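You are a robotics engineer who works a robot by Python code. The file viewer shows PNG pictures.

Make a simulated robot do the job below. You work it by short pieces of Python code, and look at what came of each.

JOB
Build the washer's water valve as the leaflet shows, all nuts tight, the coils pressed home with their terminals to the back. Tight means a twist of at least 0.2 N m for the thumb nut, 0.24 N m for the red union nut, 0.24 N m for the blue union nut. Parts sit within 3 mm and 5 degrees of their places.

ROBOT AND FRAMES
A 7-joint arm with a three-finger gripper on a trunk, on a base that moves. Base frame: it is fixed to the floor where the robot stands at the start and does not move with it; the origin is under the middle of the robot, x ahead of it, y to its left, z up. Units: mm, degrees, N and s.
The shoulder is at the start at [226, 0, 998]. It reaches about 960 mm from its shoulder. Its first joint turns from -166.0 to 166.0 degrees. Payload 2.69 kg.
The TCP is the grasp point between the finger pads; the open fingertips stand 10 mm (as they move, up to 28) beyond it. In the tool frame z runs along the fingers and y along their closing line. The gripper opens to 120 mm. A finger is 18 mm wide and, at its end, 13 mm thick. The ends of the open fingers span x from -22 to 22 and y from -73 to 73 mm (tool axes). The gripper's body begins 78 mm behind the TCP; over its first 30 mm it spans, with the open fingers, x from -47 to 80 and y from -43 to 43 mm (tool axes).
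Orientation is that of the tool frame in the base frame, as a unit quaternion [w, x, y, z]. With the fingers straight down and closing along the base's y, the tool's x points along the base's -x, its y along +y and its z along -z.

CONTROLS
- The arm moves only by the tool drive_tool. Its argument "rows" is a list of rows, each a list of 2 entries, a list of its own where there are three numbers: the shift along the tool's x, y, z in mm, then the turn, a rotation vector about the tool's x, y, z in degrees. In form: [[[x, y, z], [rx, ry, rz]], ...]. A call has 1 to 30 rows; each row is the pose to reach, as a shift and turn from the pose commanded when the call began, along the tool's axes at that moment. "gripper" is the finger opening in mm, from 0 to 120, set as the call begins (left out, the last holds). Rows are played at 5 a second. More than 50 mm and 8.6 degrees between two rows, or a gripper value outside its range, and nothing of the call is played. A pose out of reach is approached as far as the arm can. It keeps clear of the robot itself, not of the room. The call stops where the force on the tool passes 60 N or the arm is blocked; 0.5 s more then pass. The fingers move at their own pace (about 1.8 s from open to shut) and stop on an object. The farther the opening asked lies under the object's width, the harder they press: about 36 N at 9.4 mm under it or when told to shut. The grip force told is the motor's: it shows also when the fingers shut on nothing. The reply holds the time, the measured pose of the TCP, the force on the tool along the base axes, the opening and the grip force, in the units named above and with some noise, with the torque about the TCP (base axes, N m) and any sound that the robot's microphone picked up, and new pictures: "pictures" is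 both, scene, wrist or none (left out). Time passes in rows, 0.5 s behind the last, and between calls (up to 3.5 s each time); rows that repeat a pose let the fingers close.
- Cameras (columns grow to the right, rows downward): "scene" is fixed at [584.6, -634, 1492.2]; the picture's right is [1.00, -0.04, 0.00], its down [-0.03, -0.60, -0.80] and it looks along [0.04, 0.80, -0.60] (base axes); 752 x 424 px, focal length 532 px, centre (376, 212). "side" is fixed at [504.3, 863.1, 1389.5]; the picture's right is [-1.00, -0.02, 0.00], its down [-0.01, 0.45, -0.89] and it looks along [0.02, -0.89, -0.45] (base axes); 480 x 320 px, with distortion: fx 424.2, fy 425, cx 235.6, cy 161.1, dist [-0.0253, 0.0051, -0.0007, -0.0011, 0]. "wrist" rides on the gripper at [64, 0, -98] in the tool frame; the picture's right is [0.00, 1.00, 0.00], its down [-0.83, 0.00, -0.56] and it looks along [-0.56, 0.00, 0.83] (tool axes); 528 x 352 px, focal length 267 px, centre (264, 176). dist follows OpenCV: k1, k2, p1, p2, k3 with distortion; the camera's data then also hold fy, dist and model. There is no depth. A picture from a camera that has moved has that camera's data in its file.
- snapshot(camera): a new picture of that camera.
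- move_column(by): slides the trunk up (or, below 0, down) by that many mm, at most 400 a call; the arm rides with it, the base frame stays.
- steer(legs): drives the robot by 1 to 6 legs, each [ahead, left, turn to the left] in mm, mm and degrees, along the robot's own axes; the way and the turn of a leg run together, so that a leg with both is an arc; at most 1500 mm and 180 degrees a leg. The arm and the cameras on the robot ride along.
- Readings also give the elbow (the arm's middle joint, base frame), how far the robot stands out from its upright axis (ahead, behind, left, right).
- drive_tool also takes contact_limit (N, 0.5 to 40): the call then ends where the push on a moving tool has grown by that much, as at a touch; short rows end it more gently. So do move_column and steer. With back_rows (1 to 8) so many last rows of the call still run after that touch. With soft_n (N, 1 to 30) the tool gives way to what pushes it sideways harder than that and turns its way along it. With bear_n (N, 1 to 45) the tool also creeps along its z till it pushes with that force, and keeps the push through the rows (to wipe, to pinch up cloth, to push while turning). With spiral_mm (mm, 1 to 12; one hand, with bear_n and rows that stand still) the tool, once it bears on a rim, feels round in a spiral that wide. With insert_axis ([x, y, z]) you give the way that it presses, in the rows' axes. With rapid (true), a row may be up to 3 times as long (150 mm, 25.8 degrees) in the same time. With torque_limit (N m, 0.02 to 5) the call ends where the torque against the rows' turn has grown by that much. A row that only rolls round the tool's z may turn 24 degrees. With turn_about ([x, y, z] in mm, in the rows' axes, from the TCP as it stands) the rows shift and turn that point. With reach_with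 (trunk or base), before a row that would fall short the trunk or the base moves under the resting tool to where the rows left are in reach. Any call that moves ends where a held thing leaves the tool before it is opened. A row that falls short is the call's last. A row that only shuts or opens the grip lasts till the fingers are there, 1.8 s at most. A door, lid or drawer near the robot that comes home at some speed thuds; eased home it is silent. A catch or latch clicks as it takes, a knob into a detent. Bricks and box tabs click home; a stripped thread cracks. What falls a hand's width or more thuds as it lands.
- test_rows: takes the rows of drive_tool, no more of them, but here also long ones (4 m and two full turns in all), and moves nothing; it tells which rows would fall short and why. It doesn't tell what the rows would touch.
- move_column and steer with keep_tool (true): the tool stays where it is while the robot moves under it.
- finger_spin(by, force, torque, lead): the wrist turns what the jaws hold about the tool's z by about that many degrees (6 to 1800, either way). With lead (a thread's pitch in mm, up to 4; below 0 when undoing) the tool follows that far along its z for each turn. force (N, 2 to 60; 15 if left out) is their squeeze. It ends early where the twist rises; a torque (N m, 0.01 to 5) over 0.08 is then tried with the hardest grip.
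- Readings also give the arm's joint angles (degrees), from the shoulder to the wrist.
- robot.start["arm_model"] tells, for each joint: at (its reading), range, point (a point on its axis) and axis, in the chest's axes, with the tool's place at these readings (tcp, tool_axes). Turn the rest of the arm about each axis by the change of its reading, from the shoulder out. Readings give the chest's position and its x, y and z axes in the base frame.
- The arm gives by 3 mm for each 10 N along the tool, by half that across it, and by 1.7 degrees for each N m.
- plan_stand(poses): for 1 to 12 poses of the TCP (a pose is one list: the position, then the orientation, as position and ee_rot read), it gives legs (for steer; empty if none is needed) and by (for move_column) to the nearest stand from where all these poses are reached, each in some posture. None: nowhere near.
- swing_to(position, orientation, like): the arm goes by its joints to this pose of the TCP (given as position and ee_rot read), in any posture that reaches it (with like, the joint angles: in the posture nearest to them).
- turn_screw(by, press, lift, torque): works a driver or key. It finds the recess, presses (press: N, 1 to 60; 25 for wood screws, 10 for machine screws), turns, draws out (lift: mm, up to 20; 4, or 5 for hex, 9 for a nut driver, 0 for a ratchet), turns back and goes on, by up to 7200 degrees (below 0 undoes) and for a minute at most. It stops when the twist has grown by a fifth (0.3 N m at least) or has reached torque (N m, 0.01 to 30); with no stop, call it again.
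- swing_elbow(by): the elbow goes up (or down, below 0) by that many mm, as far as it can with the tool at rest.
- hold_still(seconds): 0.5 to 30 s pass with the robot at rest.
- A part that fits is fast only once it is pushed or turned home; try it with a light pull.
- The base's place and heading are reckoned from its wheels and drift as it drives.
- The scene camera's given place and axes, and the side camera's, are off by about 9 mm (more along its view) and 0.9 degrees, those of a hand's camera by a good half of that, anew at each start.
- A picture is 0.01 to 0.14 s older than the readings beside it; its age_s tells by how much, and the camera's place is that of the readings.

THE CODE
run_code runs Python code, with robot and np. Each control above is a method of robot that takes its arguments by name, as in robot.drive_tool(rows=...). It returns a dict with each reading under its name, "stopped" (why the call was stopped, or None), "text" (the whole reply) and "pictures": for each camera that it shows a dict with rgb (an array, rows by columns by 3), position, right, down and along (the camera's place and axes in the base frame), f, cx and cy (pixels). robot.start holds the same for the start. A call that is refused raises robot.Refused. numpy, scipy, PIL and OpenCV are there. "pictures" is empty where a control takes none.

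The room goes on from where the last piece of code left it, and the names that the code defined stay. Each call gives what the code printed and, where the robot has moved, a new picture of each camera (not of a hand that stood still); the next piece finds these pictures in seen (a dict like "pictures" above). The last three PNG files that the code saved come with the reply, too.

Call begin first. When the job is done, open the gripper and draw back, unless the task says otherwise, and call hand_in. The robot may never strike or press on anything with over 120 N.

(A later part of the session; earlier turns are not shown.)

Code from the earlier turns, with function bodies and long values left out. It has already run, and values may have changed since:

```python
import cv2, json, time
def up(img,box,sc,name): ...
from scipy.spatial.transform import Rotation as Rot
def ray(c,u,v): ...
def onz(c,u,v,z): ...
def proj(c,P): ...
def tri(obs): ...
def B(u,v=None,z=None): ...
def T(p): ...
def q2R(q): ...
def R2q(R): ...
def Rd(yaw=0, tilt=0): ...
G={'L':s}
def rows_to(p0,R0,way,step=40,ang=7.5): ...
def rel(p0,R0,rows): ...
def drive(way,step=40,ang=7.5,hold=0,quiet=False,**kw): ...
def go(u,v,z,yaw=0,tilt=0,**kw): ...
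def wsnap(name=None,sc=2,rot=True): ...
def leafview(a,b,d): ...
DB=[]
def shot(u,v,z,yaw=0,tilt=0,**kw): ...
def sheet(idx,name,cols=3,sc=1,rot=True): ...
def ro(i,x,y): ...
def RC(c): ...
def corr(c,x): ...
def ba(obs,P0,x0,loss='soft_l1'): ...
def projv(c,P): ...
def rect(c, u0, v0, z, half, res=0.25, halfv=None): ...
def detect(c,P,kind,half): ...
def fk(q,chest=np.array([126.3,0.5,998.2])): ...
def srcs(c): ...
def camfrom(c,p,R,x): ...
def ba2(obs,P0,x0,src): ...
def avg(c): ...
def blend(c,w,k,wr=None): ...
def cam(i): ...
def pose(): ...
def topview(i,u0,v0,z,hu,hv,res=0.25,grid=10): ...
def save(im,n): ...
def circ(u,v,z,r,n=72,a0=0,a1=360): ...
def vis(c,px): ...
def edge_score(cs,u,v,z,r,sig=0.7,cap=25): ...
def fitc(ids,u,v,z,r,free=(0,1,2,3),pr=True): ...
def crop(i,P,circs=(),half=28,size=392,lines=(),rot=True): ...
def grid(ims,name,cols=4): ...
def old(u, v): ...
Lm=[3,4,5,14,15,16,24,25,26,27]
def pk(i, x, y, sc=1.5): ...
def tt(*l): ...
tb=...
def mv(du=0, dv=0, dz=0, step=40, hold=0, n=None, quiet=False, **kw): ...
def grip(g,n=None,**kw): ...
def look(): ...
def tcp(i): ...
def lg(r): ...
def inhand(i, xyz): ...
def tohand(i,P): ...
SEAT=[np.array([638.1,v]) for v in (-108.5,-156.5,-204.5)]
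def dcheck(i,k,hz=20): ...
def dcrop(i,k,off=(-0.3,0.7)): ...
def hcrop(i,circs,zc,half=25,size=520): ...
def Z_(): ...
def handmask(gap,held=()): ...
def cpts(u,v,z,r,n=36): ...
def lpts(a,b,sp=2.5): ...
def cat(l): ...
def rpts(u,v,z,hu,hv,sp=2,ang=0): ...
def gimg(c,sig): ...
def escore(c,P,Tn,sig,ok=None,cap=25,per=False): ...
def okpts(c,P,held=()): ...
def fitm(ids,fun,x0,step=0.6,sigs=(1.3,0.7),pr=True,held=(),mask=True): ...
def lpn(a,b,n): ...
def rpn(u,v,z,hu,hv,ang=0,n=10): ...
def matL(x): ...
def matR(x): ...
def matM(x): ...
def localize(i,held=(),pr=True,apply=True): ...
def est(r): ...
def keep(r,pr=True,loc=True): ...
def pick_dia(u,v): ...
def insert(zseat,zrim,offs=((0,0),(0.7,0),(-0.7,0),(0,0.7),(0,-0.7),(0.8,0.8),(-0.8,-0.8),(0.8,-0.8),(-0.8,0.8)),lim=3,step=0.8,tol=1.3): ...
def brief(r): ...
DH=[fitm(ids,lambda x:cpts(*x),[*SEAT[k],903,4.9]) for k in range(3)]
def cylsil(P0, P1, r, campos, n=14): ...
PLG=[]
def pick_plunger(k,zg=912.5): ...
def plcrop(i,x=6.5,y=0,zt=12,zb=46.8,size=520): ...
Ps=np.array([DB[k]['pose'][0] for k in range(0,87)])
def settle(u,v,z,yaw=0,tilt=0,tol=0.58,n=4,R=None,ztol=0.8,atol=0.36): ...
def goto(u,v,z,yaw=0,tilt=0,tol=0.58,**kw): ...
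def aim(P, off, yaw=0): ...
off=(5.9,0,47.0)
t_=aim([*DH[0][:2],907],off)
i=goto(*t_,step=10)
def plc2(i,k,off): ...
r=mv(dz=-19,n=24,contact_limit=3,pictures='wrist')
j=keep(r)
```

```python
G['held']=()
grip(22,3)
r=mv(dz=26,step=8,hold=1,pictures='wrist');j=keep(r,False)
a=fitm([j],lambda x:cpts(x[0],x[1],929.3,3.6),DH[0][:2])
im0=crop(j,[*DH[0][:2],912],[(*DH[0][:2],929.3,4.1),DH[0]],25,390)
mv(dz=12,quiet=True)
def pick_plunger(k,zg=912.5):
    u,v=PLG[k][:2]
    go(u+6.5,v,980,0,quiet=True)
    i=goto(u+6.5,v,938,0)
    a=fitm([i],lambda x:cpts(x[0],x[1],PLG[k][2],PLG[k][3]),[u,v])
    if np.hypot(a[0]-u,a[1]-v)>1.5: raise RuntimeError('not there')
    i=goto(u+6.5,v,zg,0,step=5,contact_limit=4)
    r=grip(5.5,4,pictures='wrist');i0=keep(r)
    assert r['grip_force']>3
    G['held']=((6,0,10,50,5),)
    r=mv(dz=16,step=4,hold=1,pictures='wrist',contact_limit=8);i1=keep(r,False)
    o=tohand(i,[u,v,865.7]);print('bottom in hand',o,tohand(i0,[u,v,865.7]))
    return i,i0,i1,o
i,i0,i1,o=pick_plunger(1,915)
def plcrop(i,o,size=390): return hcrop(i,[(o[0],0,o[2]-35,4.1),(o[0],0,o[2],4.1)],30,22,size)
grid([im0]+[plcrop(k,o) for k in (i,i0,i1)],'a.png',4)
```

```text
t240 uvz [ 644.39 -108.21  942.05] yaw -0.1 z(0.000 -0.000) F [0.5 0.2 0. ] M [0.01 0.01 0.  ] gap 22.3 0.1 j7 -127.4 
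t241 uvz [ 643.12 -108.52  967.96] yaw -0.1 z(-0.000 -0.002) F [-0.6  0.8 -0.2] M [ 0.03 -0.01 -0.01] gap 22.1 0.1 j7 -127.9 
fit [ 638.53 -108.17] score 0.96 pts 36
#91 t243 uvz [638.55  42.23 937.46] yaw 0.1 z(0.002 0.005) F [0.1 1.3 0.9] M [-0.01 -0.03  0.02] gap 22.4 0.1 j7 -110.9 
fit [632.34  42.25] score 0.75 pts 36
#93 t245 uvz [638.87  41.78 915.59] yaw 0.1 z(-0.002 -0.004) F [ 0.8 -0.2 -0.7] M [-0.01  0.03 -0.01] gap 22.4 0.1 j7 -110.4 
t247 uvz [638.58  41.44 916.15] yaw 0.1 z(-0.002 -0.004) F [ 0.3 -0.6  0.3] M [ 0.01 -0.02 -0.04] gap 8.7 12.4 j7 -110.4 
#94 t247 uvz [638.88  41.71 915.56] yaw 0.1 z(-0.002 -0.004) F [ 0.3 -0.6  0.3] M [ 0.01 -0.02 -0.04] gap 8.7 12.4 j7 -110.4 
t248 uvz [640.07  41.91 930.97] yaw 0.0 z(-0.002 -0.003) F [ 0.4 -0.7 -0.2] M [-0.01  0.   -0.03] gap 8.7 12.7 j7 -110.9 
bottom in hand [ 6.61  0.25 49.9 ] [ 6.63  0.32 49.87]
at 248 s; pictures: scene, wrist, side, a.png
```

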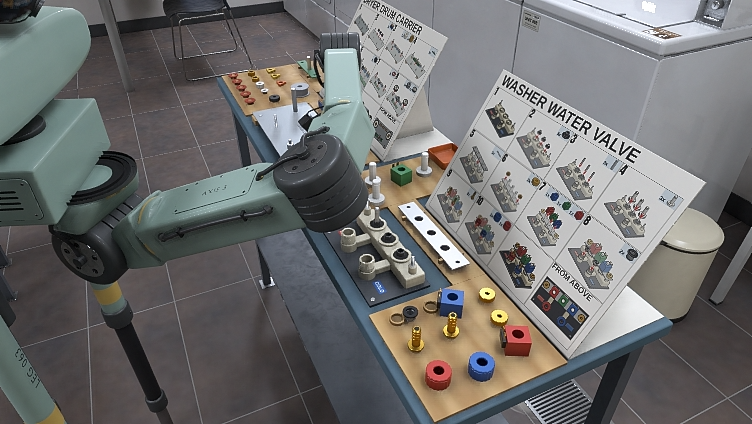

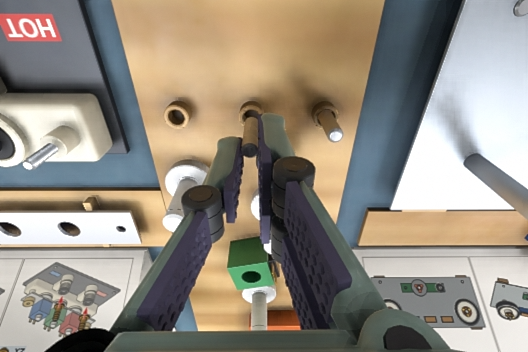

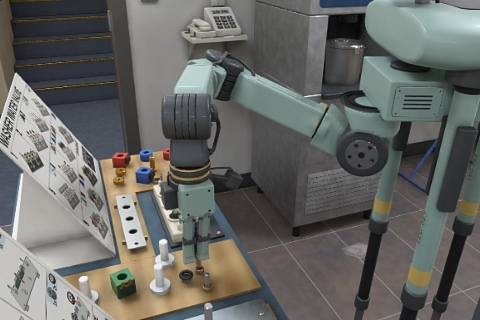

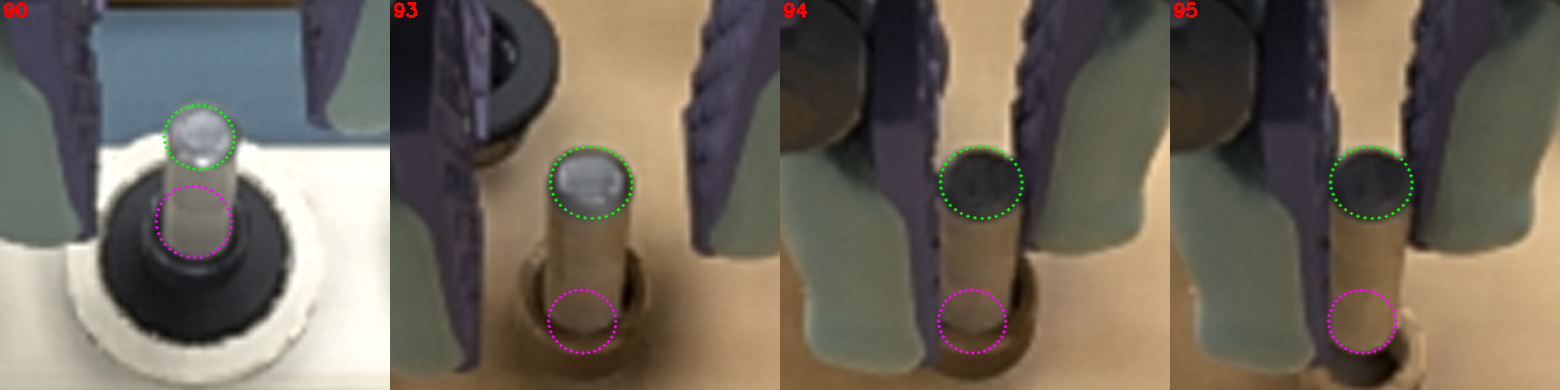

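```python
def place_plunger(k,o):
    off=(o[0],0,o[2])
    mv(dz=998-Z_(),quiet=True)
    t_=aim([*DH[k][:2],907],off)
    go(t_[0],t_[1],998,0,quiet=True)
    i=goto(*t_,step=10);print(inhand(i,off),DH[k])
    j=insert(894.7+off[2],903.5+off[2],offs=((0,0),(1,0),(-1,0),(0,1),(0,-1)))
    im=[cv2.resize(plc2(x,k,off),(390,390)) for x in (i,j)]
    G['held']=()
    grip(22,3)
    r=mv(dz=26,step=8,hold=1,pictures='wrist');j=keep(r,False)
    im.append(crop(j,[*DH[k][:2],912],[(*DH[k][:2],929.3,4.1),DH[k]],25,390))
    mv(dz=12,quiet=True)
    return im
ims=place_plunger(1,o)
i,i0,i1,o=pick_plunger(2,913)
grid(ims+[plcrop(i1,o)],'a.png',4)
```

```text
#99 t254 uvz [ 644.44 -155.58  957.7 ] yaw 0.1 z(0.001 -0.001) F [ 1.  -0.1 -0.1] M [ 0.01  0.01 -0.03] gap 8.7 12.4 j7 -133.6 
[ 637.85 -155.65  907.79] [ 637.92 -155.79  903.43    5.04]
#100 t258 uvz [ 643.97 -155.14  944.74] yaw 0.1 z(-0.000 -0.002) F [ 0.3 -0.2  0.2] M [ 0.03 -0.   -0.02] gap 8.7 12.6 j7 -133.2 STOP:stopped in row 18: contact
seated at try 0
t259 uvz [ 643.39 -155.07  944.47] yaw 0.1 z(-0.002 -0.001) F [0.6 0.9 0.7] M [0.01 0.01 0.04] gap 21.9 0.1 j7 -133.2 
t260 uvz [ 645.03 -155.6   971.15] yaw 0.1 z(0.002 -0.001) F [-0.2 -1.   1.6] M [0.02 0.   0.02] gap 21.9 0.1 j7 -135.2 
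#105 t265 uvz [638.32  88.94 938.09] yaw 0.1 z(0.001 -0.002) F [ 0.4  0.  -0.7] M [-0.02 -0.05 -0.02] gap 21.9 0.1 j7 -106.8 
fit [633.18  88.03] score 1.07 pts 36
#106 t267 uvz [638.16  89.12 913.27] yaw 0.1 z(0.001 -0.001) F [-0.1 -0.1 -0.2] M [0.   0.01 0.03] gap 21.9 0.0 j7 -106.1 
t268 uvz [637.85  89.38 914.06] yaw 0.1 z(0.002 -0.001) F [-0.2  0.4 -0.3] M [ 0.01 -0.06 -0.01] gap 9.2 7.7 j7 -106.1 
#107 t268 uvz [637.81  89.14 913.54] yaw 0.1 z(0.002 -0.001) F [-0.2  0.4 -0.3] M [ 0.01 -0.06 -0.01] gap 9.2 7.7 j7 -106.1 
t270 uvz [637.62  89.68 930.75] yaw 0.2 z(0.001 -0.000) F [-0.6  0.   0.2] M [-0.01  0.01  0.02] gap 9.2 8.1 j7 -106.6 
bottom in hand [ 6.15 -0.15 47.56] [ 5.87 -0.19 47.83]
at 270 s; pictures: scene, wrist, side, a.png
```

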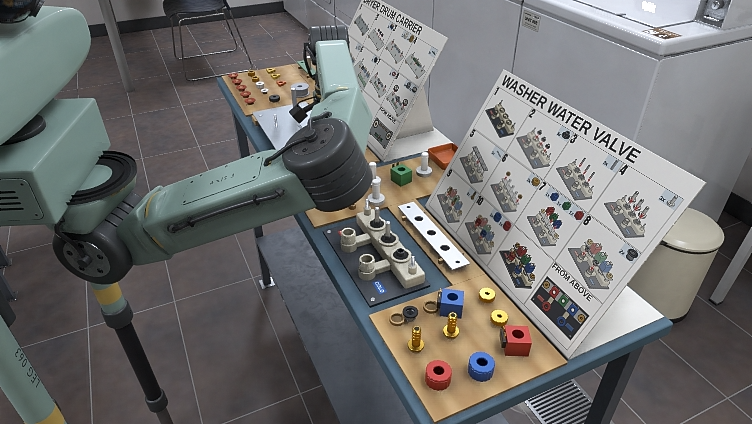

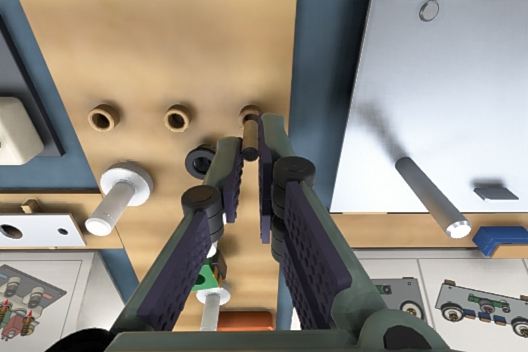

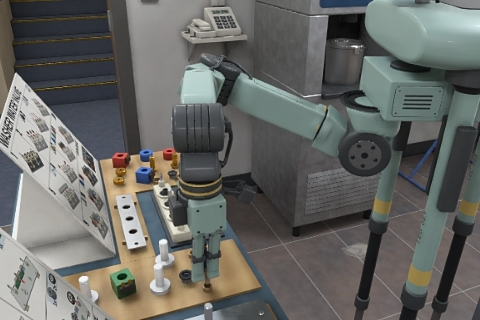

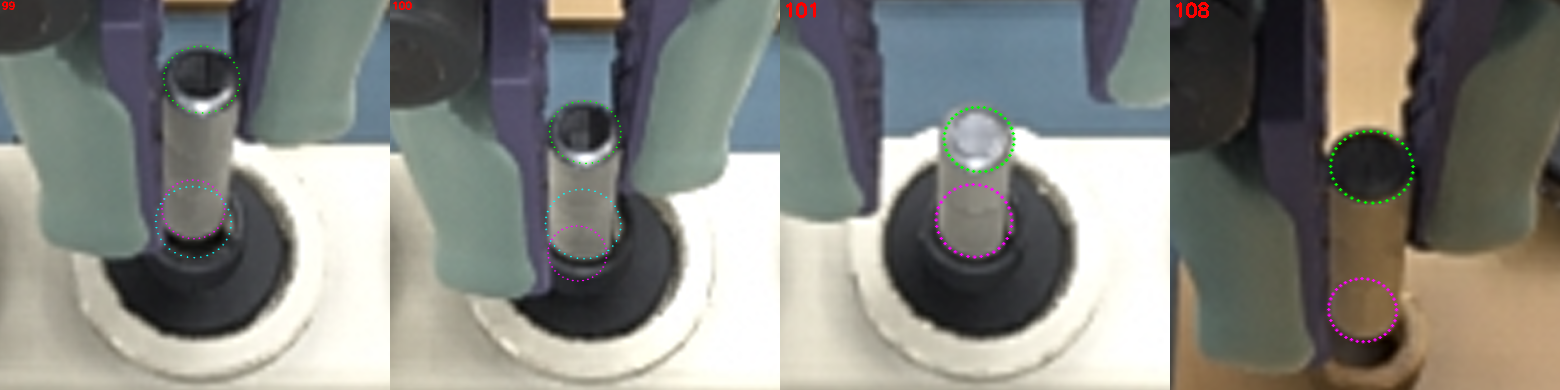

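```python
ims=place_plunger(2,(6.0,0,47.8))
grip(70,8)
ids=[len(DB)-1]
for a in [(638,-190,990,-90,0),(650,-156,990,-180,0),(638,-110,990,-135,0),(625,-130,985,0,0)]:
    ids.append(shot(*a))
PTOP=[fitm(ids,lambda x:cpts(*x),[*DH[k][:2],929.3,3.7]) for k in range(3)]
grid(ims+[crop(ids[-1],[638,-156,910],[(*p[:3],4.1) for p in PTOP],70,390)],'a.png',4)
TB=[]
for p in tb:
    f=fitm(Lm+[74,78,35,38,39,50],lambda x:cpts(*x),[*p[:2],873.5,17.5]);t_=fitm(Lm+[74,78,35,38,39,50],lambda x:cpts(*x),[*p[:2],913,7.3]);TB.append((f,t_))
f,t_=TB[0]
grid([crop(i,[*f[:2],890],[f,t_,(*f[:2],865.7,f[3])],36) for i in (14,26,27,74)],'b.png',4)
```

```text
#111 t275 uvz [ 643.41 -204.34  954.75] yaw 0.1 z(-0.000 0.003) F [ 0.3  0.3 -0.3] M [-0.03 -0.03 -0.03] gap 9.2 7.5 j7 -141.0 
[ 637.4  -204.19  906.95] [ 637.63 -204.02  903.69    5.05]
#112 t279 uvz [ 643.19 -204.54  942.29] yaw 0.1 z(0.000 0.003) F [ 1.  -0.3  1.3] M [ 0.03 -0.02 -0.02] gap 9.2 8.1 j7 -140.7 STOP:stopped in row 19: contact
seated at try 0
t280 uvz [ 642.84 -204.5   942.26] yaw 0.1 z(-0.000 0.004) F [ 0.8 -0.7  0.5] M [ 0.02  0.01 -0.02] gap 21.9 0.1 j7 -140.7 
t281 uvz [ 643.52 -204.11  968.71] yaw 0.1 z(0.002 0.003) F [ 0.2  0.2 -1.1] M [-0.   -0.01  0.  ] gap 21.9 0.1 j7 -141.2 
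t284 uvz [ 642.78 -204.58  980.35] yaw 0.0 z(0.000 0.003) F [-0.5  0.1 -0.4] M [ 0.03 -0.    0.02] gap 70.0 0.1 j7 -141.5 
#114 t287 uvz [ 639.03 -190.01  989.89] yaw -89.7 z(-0.001 -0.004) F [-0.2 -0.3  0.5] M [-0.04 -0.01  0.  ] gap 70.0 0.0 j7 -52.7 
#115 t290 uvz [ 649.07 -155.35  989.69] yaw 180.0 z(-0.002 -0.000) F [ 0.9 -0.5 -0.9] M [-0.01  0.02  0.01] gap 70.0 0.0 j7 42.4 
#116 t292 uvz [ 638.23 -109.88  990.4 ] yaw -134.9 z(0.003 -0.001) F [0.1 0.1 0. ] M [ 0.02 -0.02  0.05] gap 70.0 0.0 j7 6.9 
#117 t297 uvz [ 624.87 -131.    985.13] yaw -0.2 z(-0.004 0.006) F [0.9 0.5 0.3] M [0.02 0.01 0.01] gap 70.0 0.0 j7 -128.7 
fit [ 639.16 -108.63  929.73    3.51] score 1.15 pts 108
fit [ 637.56 -155.06  930.28    3.71] score 1.30 pts 180
fit [ 637.06 -204.22  929.36    3.31] score 1.14 pts 85
fit [685.13  -5.45 874.65  17.56] score 1.25 pts 494
fit [685.08  -5.4  914.6    7.63] score 1.11 pts 495
fit [706.83  57.18 874.52  17.52] score 1.25 pts 447
fit [706.8   57.2  914.64   7.66] score 1.31 pts 396
fit [825.06  45.88 875.16  17.58] score 1.18 pts 180
fit [825.59  46.   914.63   7.89] score 1.51 pts 132
at 297 s; pictures: scene, wrist, side, a.png, b.png
```

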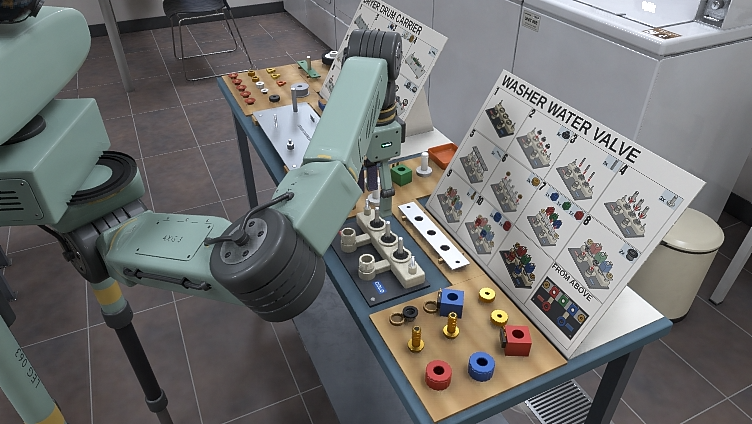

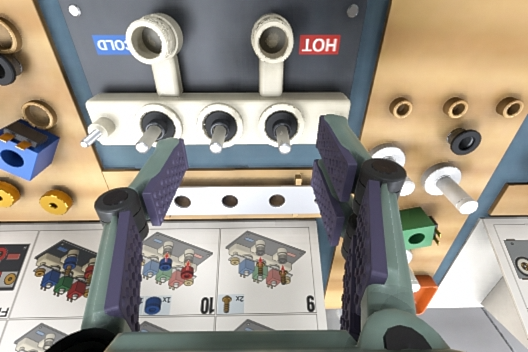

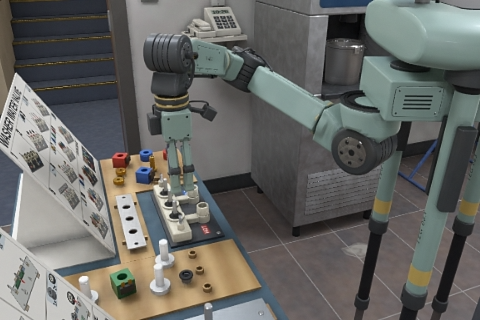

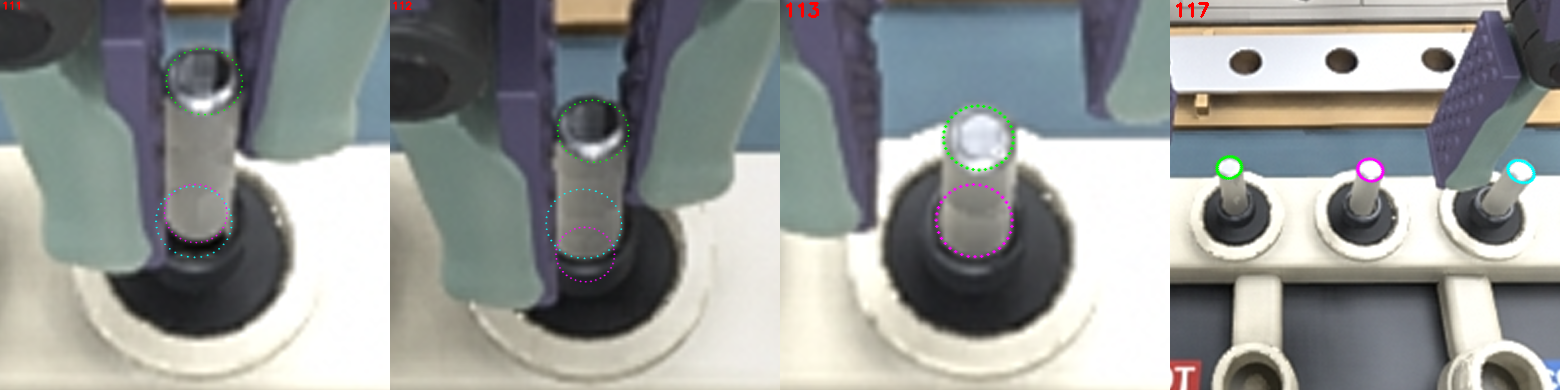

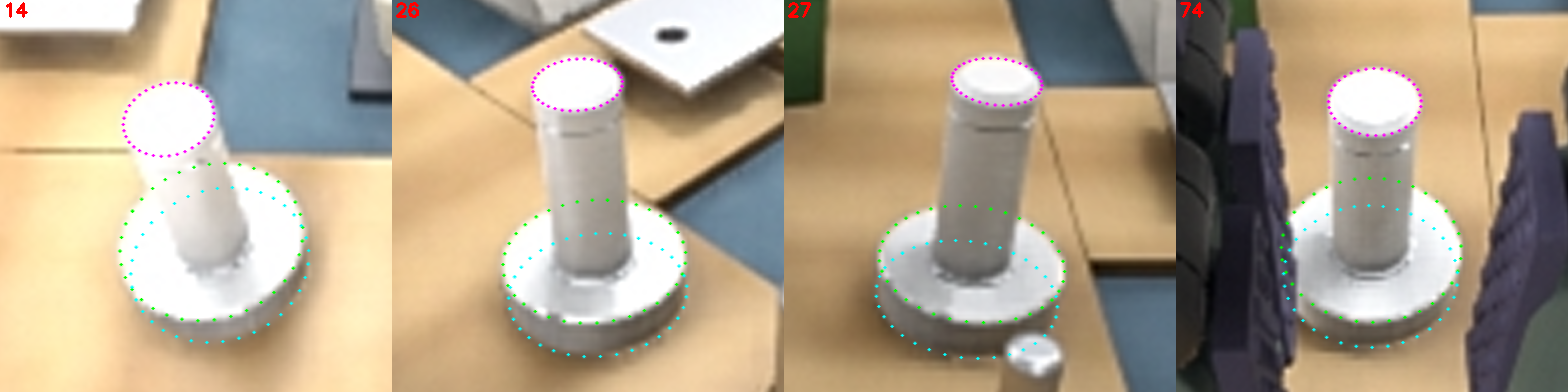

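```python
def pick_tube(k,zg=922.5,yaw=0):
    f,t_=TB[k];u,v=(f[:2]+t_[:2])/2
    go(u,v,995,yaw,quiet=True,gripper=30)
    i=goto(u,v,952,yaw)
    a=fitm([i],lambda x:cat([cpts(x[0],x[1],914.6,7.65),cpts(x[0],x[1],874.6,17.55,60)]),[u,v])
    if np.hypot(a[0]-u,a[1]-v)>1.8: raise RuntimeError('not there')
    u,v=(a+[u,v])/2
    i=goto(u,v,zg,yaw,step=6,contact_limit=4)
    r=grip(9.5,4,pictures='wrist');i0=keep(r)
    assert r['grip_force']>3
    zb=tohand(i0,[u,v,865.7])[2]
    G['held']=((0,0,zb-50,zb,8),(0,0,zb-10,zb,18))
    r=mv(dz=16,step=4,hold=1,pictures='wrist',contact_limit=8);i1=keep(r,False)
    print('bottom in hand',tohand(i0,[u,v,865.7]))
    return i,i0,i1,zb
def tbcrop(i,o,size=520): return hcrop(i,[(o[0],o[1],o[2]-48.9,7.65),(o[0],o[1],o[2]-8.9,17.55),(o[0],o[1],o[2]-2,17.55)],35,32,size)
i,i0,i1,zb=pick_tube(0)
grid([tbcrop(k,(0,0.55,zb)) for k in (i,i0,i1)],'a.png',3)
```

```text
!! large loc shift [-0.14  0.29 -1.64 -0.02 -0.    0.1 ]
!! large loc shift [ 0.02  0.32 -1.35 -0.02  0.   -0.08]
#121 t300 uvz [685.13  -5.7  952.35] yaw -0.0 z(0.002 0.004) F [1.  0.3 0.5] M [0.01 0.01 0.03] gap 30.1 0.1 j7 -120.1 
fit [685.17  -5.38] score 1.02 pts 86
!! large loc shift [ 0.53  0.09 -1.62 -0.03 -0.08  0.11]
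!! large loc shift [ 0.25 -0.72 -1.46 -0.01 -0.04 -0.05]
#123 t302 uvz [685.01  -5.93 923.21] yaw -0.0 z(-0.001 -0.004) F [-0.9  0.1 -0.5] M [-0.02 -0.02  0.  ] gap 30.1 0.0 j7 -119.4 
t304 uvz [684.63  -5.46 924.69] yaw -0.0 z(-0.002 -0.005) F [-1.5  0.5  0.3] M [-0.01  0.    0.  ] gap 13.8 11.0 j7 -119.4 
!! large loc shift [ 0.34 -0.41 -1.42  0.05 -0.02 -0.06]
#124 t304 uvz [684.98  -5.87 923.27] yaw -0.0 z(-0.002 -0.005) F [-1.5  0.5  0.3] M [-0.01  0.    0.  ] gap 13.8 11.0 j7 -119.4 
t306 uvz [686.44  -5.72 940.48] yaw 0.3 z(-0.002 -0.004) F [-0.3 -0.1  0.2] M [-0.   -0.01  0.01] gap 13.8 10.9 j7 -120.3 
bottom in hand [-0.27  0.75 57.57]
at 306 s; pictures: scene, wrist, side, a.png
```

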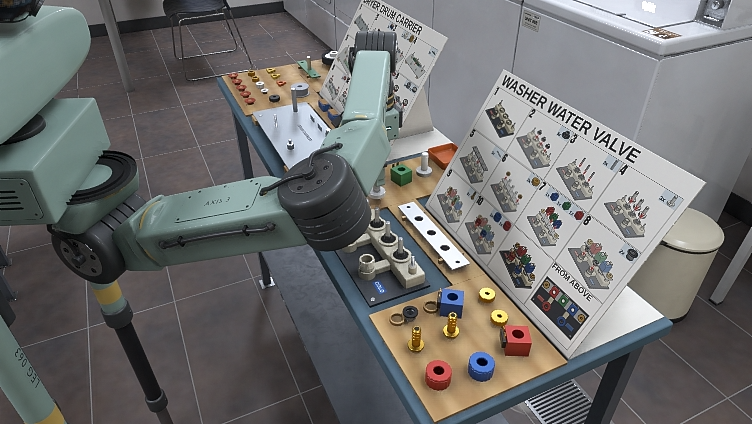

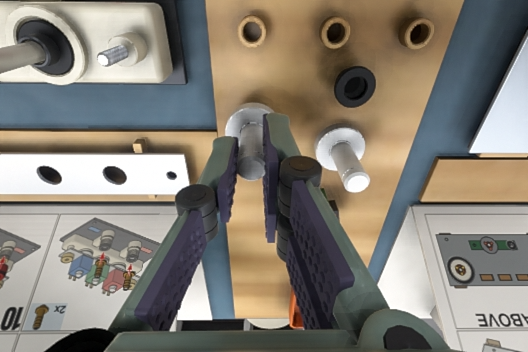

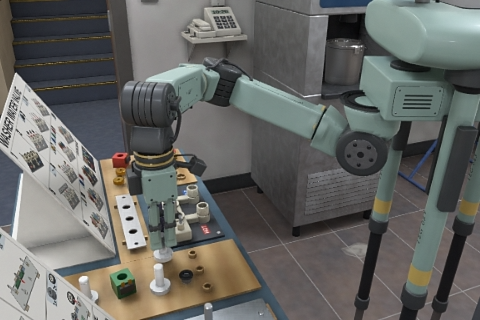

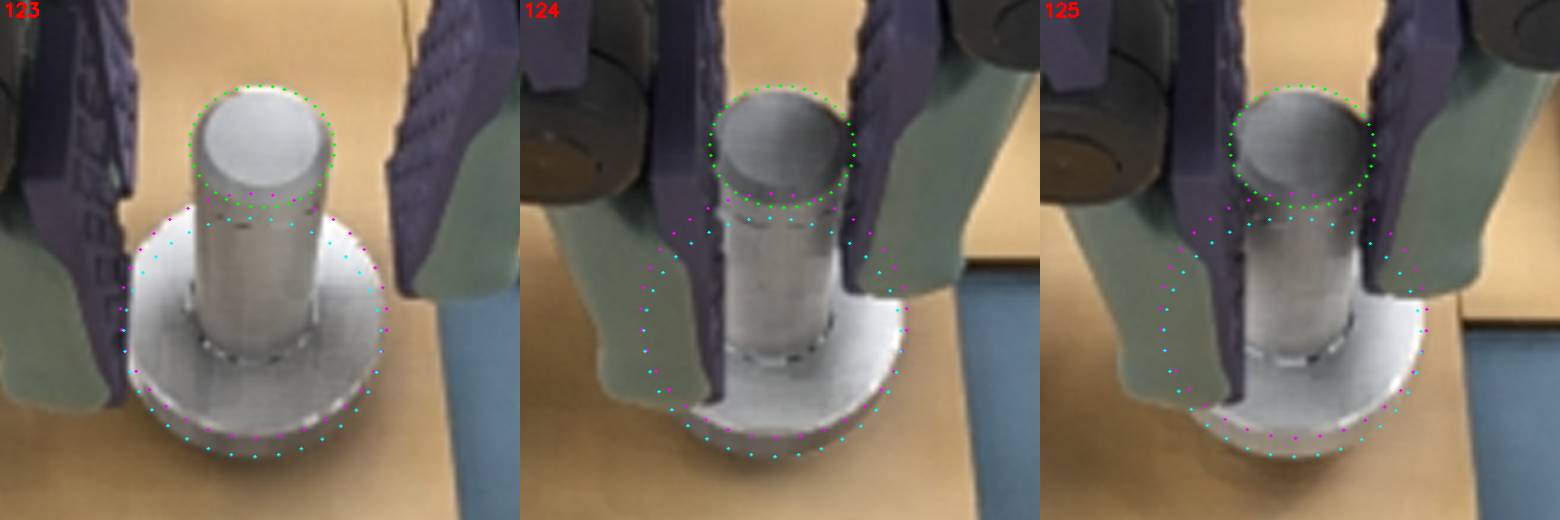

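```python
def tube_over(k,off):
    mv(dz=1010-Z_(),quiet=True)
    xy=0.65*PTOP[k][:2]+0.35*SEAT[k]
    t_=aim([*xy,935],off)
    go(t_[0],t_[1],1010,0,quiet=True)
    i=goto(*t_,step=10);print(inhand(i,off),PTOP[k])
    r=mv(dz=-22,n=22,contact_limit=3,pictures='wrist',quiet=True);j=keep(r);print(inhand(j,off))
    return i,j
off=(0,0.6,57.6)
i,j=tube_over(0,off)
def tbc2(i,k,off,size=700):
    return crop(i,[*SEAT[k],915],[(*inhand(i,[off[0],off[1],off[2]-8.9]),17.55),(*SEAT[k],894.7,17.8),(*SEAT[k],894.7,13.5)],40,size)
grid([tbc2(x,0,off) for x in (i,j)],'a.png',2)
```

```text
#128 t310 uvz [ 638.65 -109.06  992.73] yaw 0.3 z(-0.000 -0.006) F [-0.4  0.5 -0.1] M [-0.01  0.    0.  ] gap 13.8 10.8 j7 -127.6 
[ 638.62 -108.79  935.12] [ 639.16 -108.63  929.73    3.51]
#129 t315 uvz [ 638.59 -109.89  969.54] yaw 0.3 z(0.000 -0.006) F [ 0.3 -0.8  0. ] M [-0.   -0.01 -0.01] gap 13.8 10.8 j7 -127.2 
[ 638.6  -109.61  911.94]
at 315 s; pictures: scene, wrist, side, a.png
```

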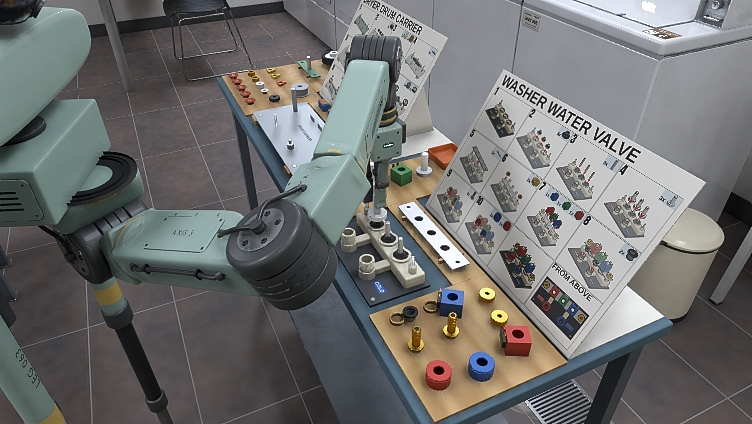

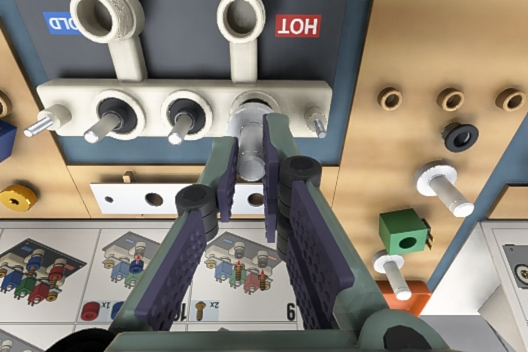

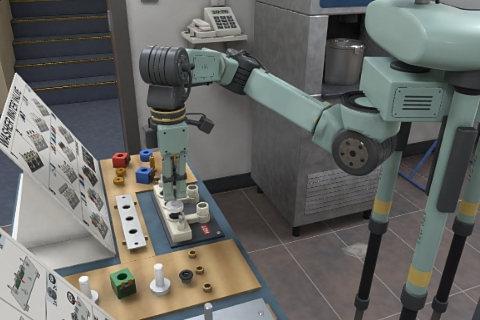

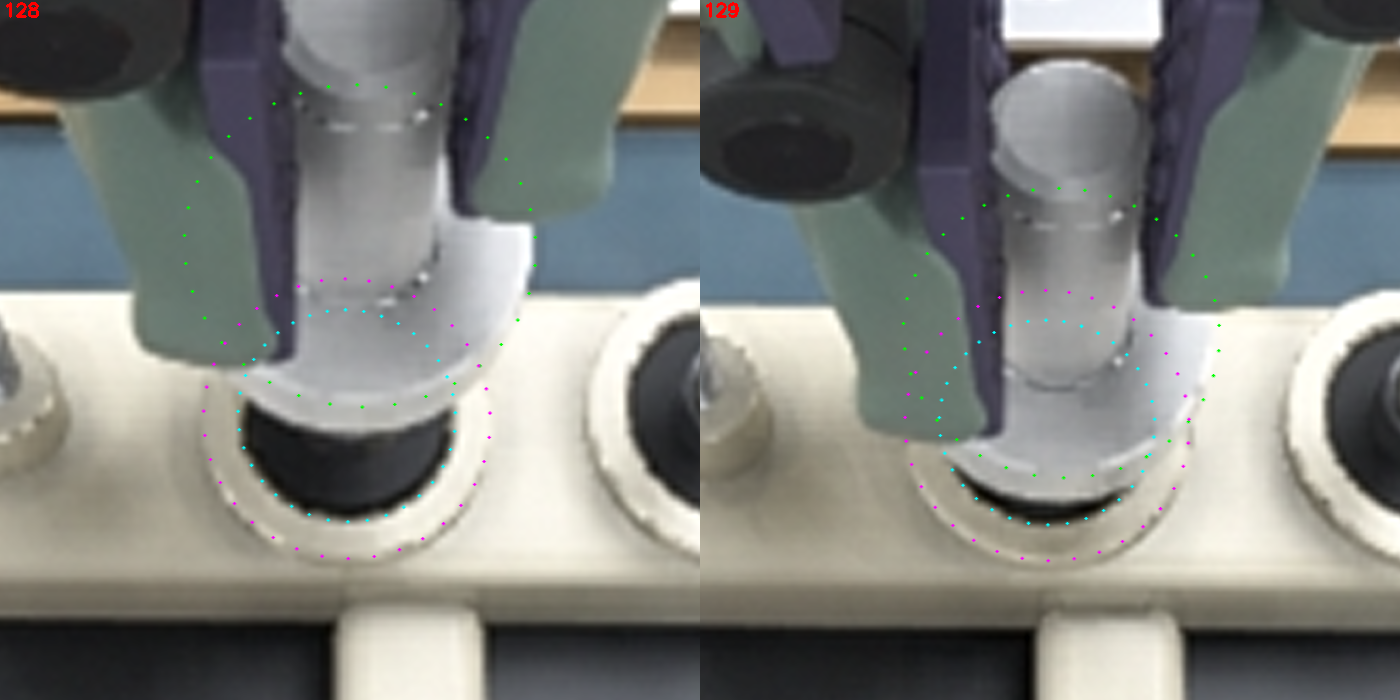

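```python
def settle_pt(P,off,yaw=0,tol=0.58,n=4,ztol=1.0):
    # bring the held point off onto P with the present hand turn
    for k in range(n):
        if 'wrist' not in G['L'].get('pictures',{}): G['L']=robot.drive_tool(rows=[[[0,0,0],[0,0,0]]],pictures='wrist')
        i=keep(G['L'],False);p,R=pose();e=B(P)-(p+R@np.array(off,float))
        d=np.where(abs(e)>[tol,tol,ztol],np.sign(e)*np.maximum(1,np.round(abs(e))),0)
        if not d.any(): break
        r=drive([(p+d,R)],step=2,hold=1,quiet=True,pictures='wrist',contact_limit=4)
        if r['stopped']: brief(r);break
    i=keep(G['L']);print('  held point at',inhand(i,off));return i
i=settle_pt([*SEAT[0],906],off)
r=mv(dz=-7,n=9,contact_limit=3,pictures='wrist',quiet=True);j=keep(r);print(inhand(j,off))
if not r['stopped']:
    i=settle_pt([*SEAT[0],inhand(j,off)[2]],off)
    r=mv(dz=-12,n=16,contact_limit=3,pictures='wrist',quiet=True);j=keep(r);print(inhand(j,off))
grid([tbc2(x,0,off) for x in (i,j)],'a.png',2)
```

```text
#132 t318 uvz [ 637.78 -108.06  963.65] yaw 0.3 z(0.000 -0.006) F [-0.3  0.1  0.7] M [0. 0. 0.] gap 13.8 10.7 j7 -126.7 
  held point at [ 637.79 -107.78  906.04]
#133 t320 uvz [ 638.17 -108.32  957.08] yaw 0.3 z(-0.000 -0.005) F [-0.9 -0.5 -0.8] M [ 0.   -0.02  0.01] gap 13.8 10.9 j7 -126.6 
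[ 638.14 -108.    899.48]
#133 t320 uvz [ 638.17 -108.32  957.08] yaw 0.3 z(-0.000 -0.005) F [-0.9 -0.5 -0.8] M [ 0.   -0.02  0.01] gap 13.8 10.9 j7 -126.6 
  held point at [ 638.14 -108.    899.48]
#134 t322 uvz [ 638.03 -108.46  952.8 ] yaw 0.3 z(0.000 -0.005) F [-0.   0.2  0.1] M [-0.04  0.01 -0.03] gap 13.8 10.4 j7 -126.5 STOP:stopped in row 8: contact
[ 638.04 -108.16  895.2 ]
at 322 s; pictures: scene, wrist, side, a.png
```

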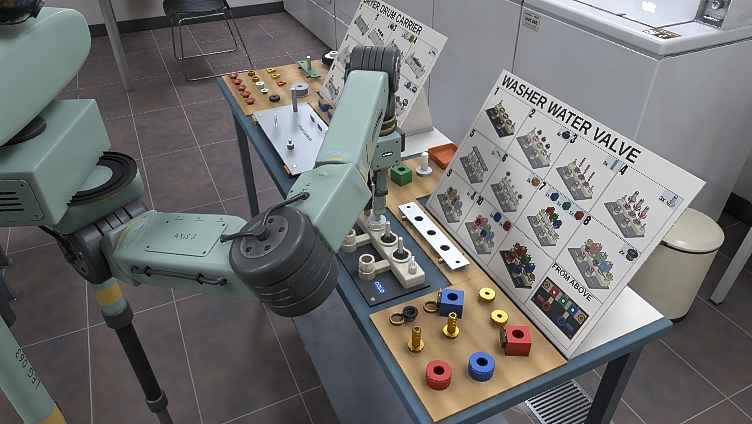

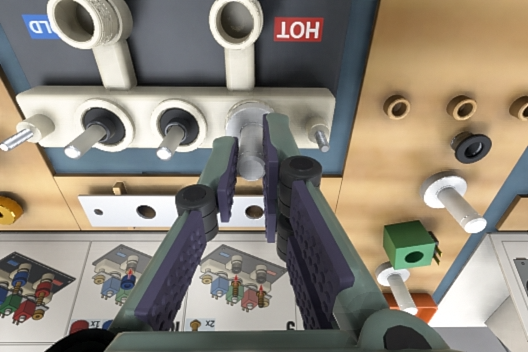

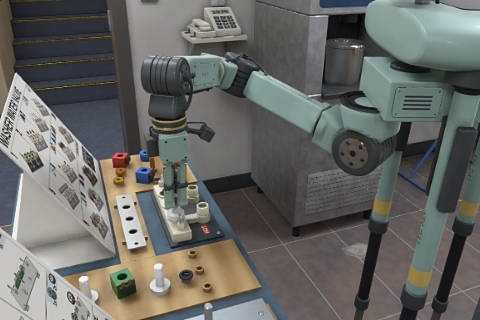

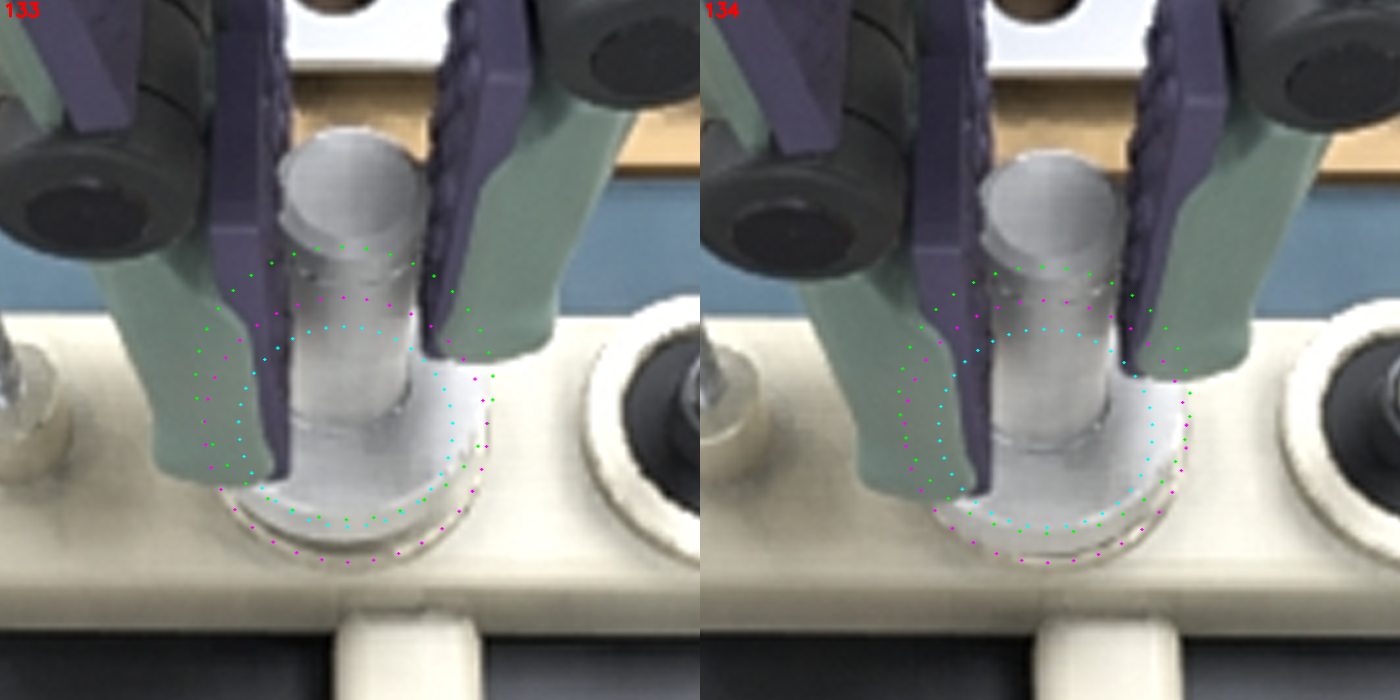

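```python
Vs=[0,1,2,5,6,7,12,13,17,18,22,23,25,26,28,29,30,35,38,39,48,49,50,68,69,70,71,72,73]
sl=[fitm(Vs,lambda x:cpts(*x),[638,v,904,6.5]) for v in (-66.45,-246.45)]
stp=[fitm(Vs,lambda x:cpts(*x),[638,v,921.5,2.6]) for v in (-66.45,-246.45)]
ims=[crop(i,[638,-66.45,905],[sl[0],stp[0],(638,-66.45,890,sl[0][3])],22) for i in (26,28,39,41)]
f,t_=TB[1]
ims+=[crop(i,[*f[:2],872],[f,(*f[:2],865.7,f[3])],22) for i in (27,35,41,133)]
grid(ims,'a.png',4)
```

```text
fit [638.2  -66.48 903.41   7.15] score 0.81 pts 802
fit [ 638.09 -246.36  903.6     7.13] score 0.91 pts 779
fit [638.14 -66.44 922.97   1.96] score 1.03 pts 756
fit [ 638.08 -246.34  923.21    2.  ] score 1.22 pts 712
at 322 s; pictures: a.png
```

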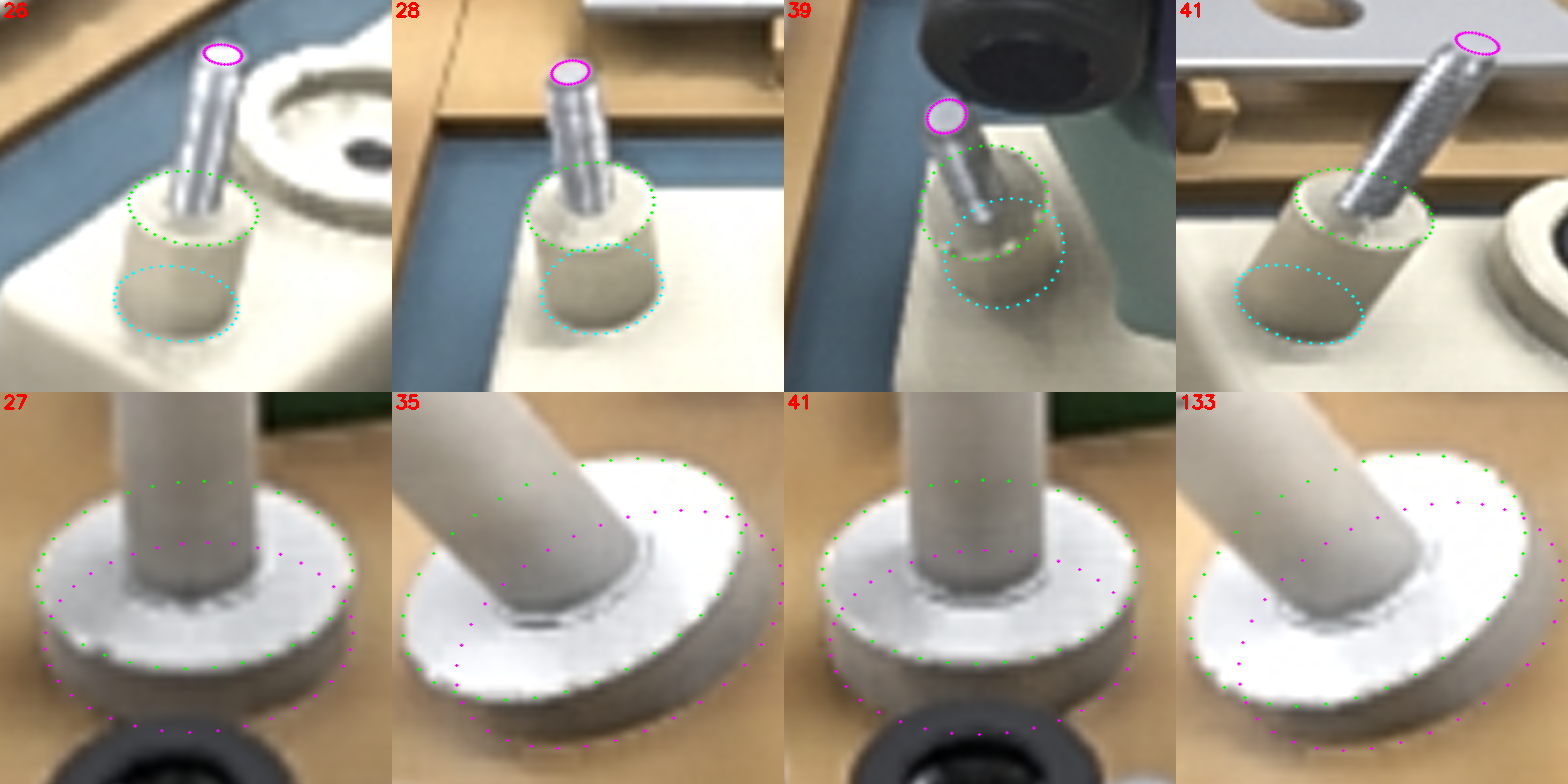

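```python
def tube_release(k):
    G['held']=()
    grip(26,3)
    r=mv(dz=30,step=8,hold=1,pictures='wrist',quiet=True);j=keep(r)
    a=fitm([j],lambda x:cpts(x[0],x[1],943.6,7.65),SEAT[k])
    mv(dz=14,quiet=True)
    return crop(j,[*SEAT[k],920],[(*SEAT[k],943.6,7.65),(*SEAT[k],903.6,17.55)],32,520)
def tube_down(k,off):
    i=settle_pt([*SEAT[k],906],off)
    r=mv(dz=-7,n=9,contact_limit=3,pictures='wrist',quiet=True);j=keep(r);print(inhand(j,off))
    if not r['stopped']:
        i=settle_pt([*SEAT[k],inhand(j,off)[2]],off)
        r=mv(dz=-9,n=12,contact_limit=3,pictures='wrist',quiet=True);j=keep(r);print(inhand(j,off))
    assert inhand(j,off)[2]<896.3
    return j
ims=[tube_release(0)]
i,i0,i1,zb=pick_tube(1)
off=(0,0.6,zb)
ims.append(tbcrop(i1,off))
grid(ims,'a.png',2)
```

```text
t323 uvz [ 637.83 -108.04  952.95] yaw 0.3 z(0.001 -0.005) F [ 0.2 -0.2  0.4] M [-0.01  0.01 -0.02] gap 26.1 0.1 j7 -126.5 
#135 t324 uvz [ 637.9  -108.54  982.84] yaw 0.3 z(-0.000 -0.005) F [-0.4  0.1 -0.3] M [-0.    0.04 -0.01] gap 26.1 0.1 j7 -127.2 
fit [ 638.44 -107.58] score 1.09 pts 36
#138 t328 uvz [706.94  57.12 951.54] yaw 0.3 z(0.000 0.004) F [ 0.9 -0.5  0.1] M [-0.04  0.01  0.01] gap 29.9 0.0 j7 -118.0 
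fit [706.62  57.4 ] score 1.06 pts 85
#142 t331 uvz [706.83  56.88 922.53] yaw -0.3 z(0.001 0.004) F [ 0.1 -0.1  0.2] M [ 0.02 -0.01  0.  ] gap 29.9 0.1 j7 -116.8 
t332 uvz [706.89  56.83 922.19] yaw -0.2 z(-0.001 0.001) F [-0.5 -0.2 -0.6] M [-0.02  0.04 -0.01] gap 13.9 10.4 j7 -116.9 
#143 t332 uvz [706.84  56.86 922.63] yaw -0.3 z(-0.001 0.000) F [-0.5 -0.2 -0.6] M [-0.02  0.04 -0.01] gap 13.9 10.4 j7 -116.9 
t334 uvz [706.21  56.89 937.61] yaw -0.2 z(-0.002 -0.001) F [-0.1  0.1 -0.9] M [ 0.01  0.03 -0.02] gap 13.9 10.8 j7 -117.3 
bottom in hand [ 0.05  0.41 56.93]
at 334 s; pictures: scene, wrist, side, a.png
```

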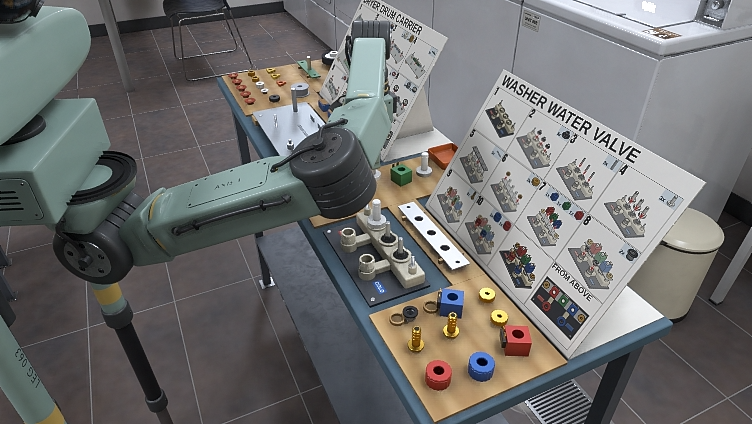

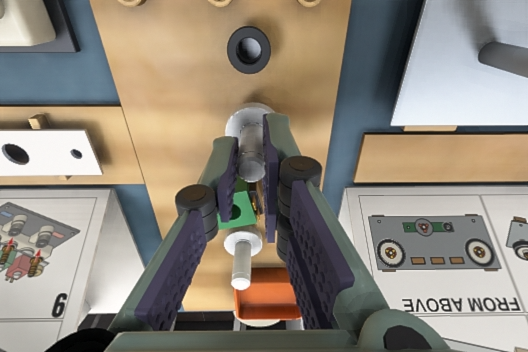

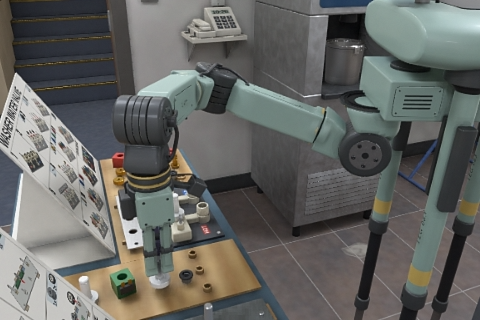

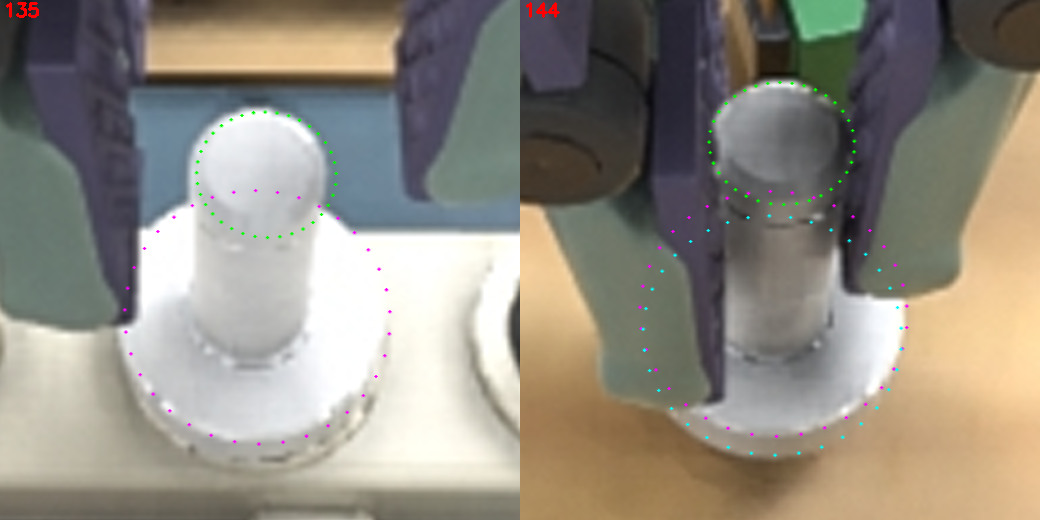

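```python
def tube_over(k,off):
    mv(dz=1022-Z_(),quiet=True)
    xy=0.65*PTOP[k][:2]+0.35*SEAT[k]
    t_=aim([*xy,935],off)
    go(t_[0],t_[1],1022,0,quiet=True)
    i=goto(*t_,step=10);print(inhand(i,off),PTOP[k])
    r=mv(dz=-22,n=22,contact_limit=3,pictures='wrist',quiet=True);j=keep(r);print(inhand(j,off))
    assert not r['stopped']
    return i,j
off=(0,0.9,zb)
tube_over(1,off)
j=tube_down(1,off)
ims=[tbc2(j,1,off,520),tube_release(1)]
go(700,0,1010,0,quiet=True)
go(780,46,1000,0,quiet=True)
print(G['L']['elbow'],G['L']['joint angles'])
grid(ims,'a.png',2)
```

```text
#147 t339 uvz [ 637.68 -156.61  991.66] yaw 0.2 z(-0.000 -0.001) F [ 0.8 -0.4 -0.3] M [-0.   -0.01 -0.01] gap 13.9 10.7 j7 -133.9 
[ 637.66 -155.75  934.73] [ 637.56 -155.06  930.28    3.71]
#148 t344 uvz [ 637.21 -157.46  969.31] yaw 0.3 z(-0.002 -0.000) F [0.6 0.1 0.1] M [-0.02 -0.    0.01] gap 13.9 11.3 j7 -133.8 
[ 637.12 -156.59  912.38]
#151 t346 uvz [ 638.17 -156.81  963.67] yaw 0.3 z(-0.001 -0.001) F [-0.1  0.   0.5] M [-0.04  0.01  0.01] gap 13.9 10.5 j7 -133.7 
  held point at [ 638.11 -155.95  906.74]
#152 t348 uvz [ 637.33 -157.07  956.23] yaw 0.3 z(-0.001 -0.000) F [ 0.9 -0.4 -0.4] M [ 0.01 -0.   -0.02] gap 13.9 10.3 j7 -133.5 
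[ 637.29 -156.18  899.3 ]
#153 t349 uvz [ 638.3  -157.58  956.26] yaw 0.3 z(-0.002 0.000) F [-0.2  0.6 -0.2] M [-0.03  0.    0.  ] gap 13.9 10.6 j7 -133.6 
  held point at [ 638.2  -156.68  899.33]
#154 t351 uvz [ 638.84 -157.67  952.04] yaw 0.2 z(-0.001 -0.000) F [ 1.1  0.1 -0.2] M [ 0.02 -0.01 -0.04] gap 13.9 11.1 j7 -133.6 STOP:stopped in row 11: contact
[ 638.8  -156.79  895.11]
t352 uvz [ 639.07 -157.24  952.59] yaw 0.3 z(-0.001 -0.000) F [-0.4 -1.1  0.2] M [-0.01  0.    0.02] gap 26.0 0.0 j7 -133.6 
#155 t354 uvz [ 639.5  -157.6   981.83] yaw 0.3 z(-0.001 0.000) F [ 0.  -0.4 -0.7] M [ 0.01 -0.01  0.02] gap 26.0 0.0 j7 -134.2 
fit [ 638.9 -156.5] score 1.06 pts 36
[562.9, 19.6, 1131.4] [3.2, 111.8, -81.6, 68.8, -71.9, 105.1, -131.9]
at 357 s; pictures: scene, wrist, side, a.png
```

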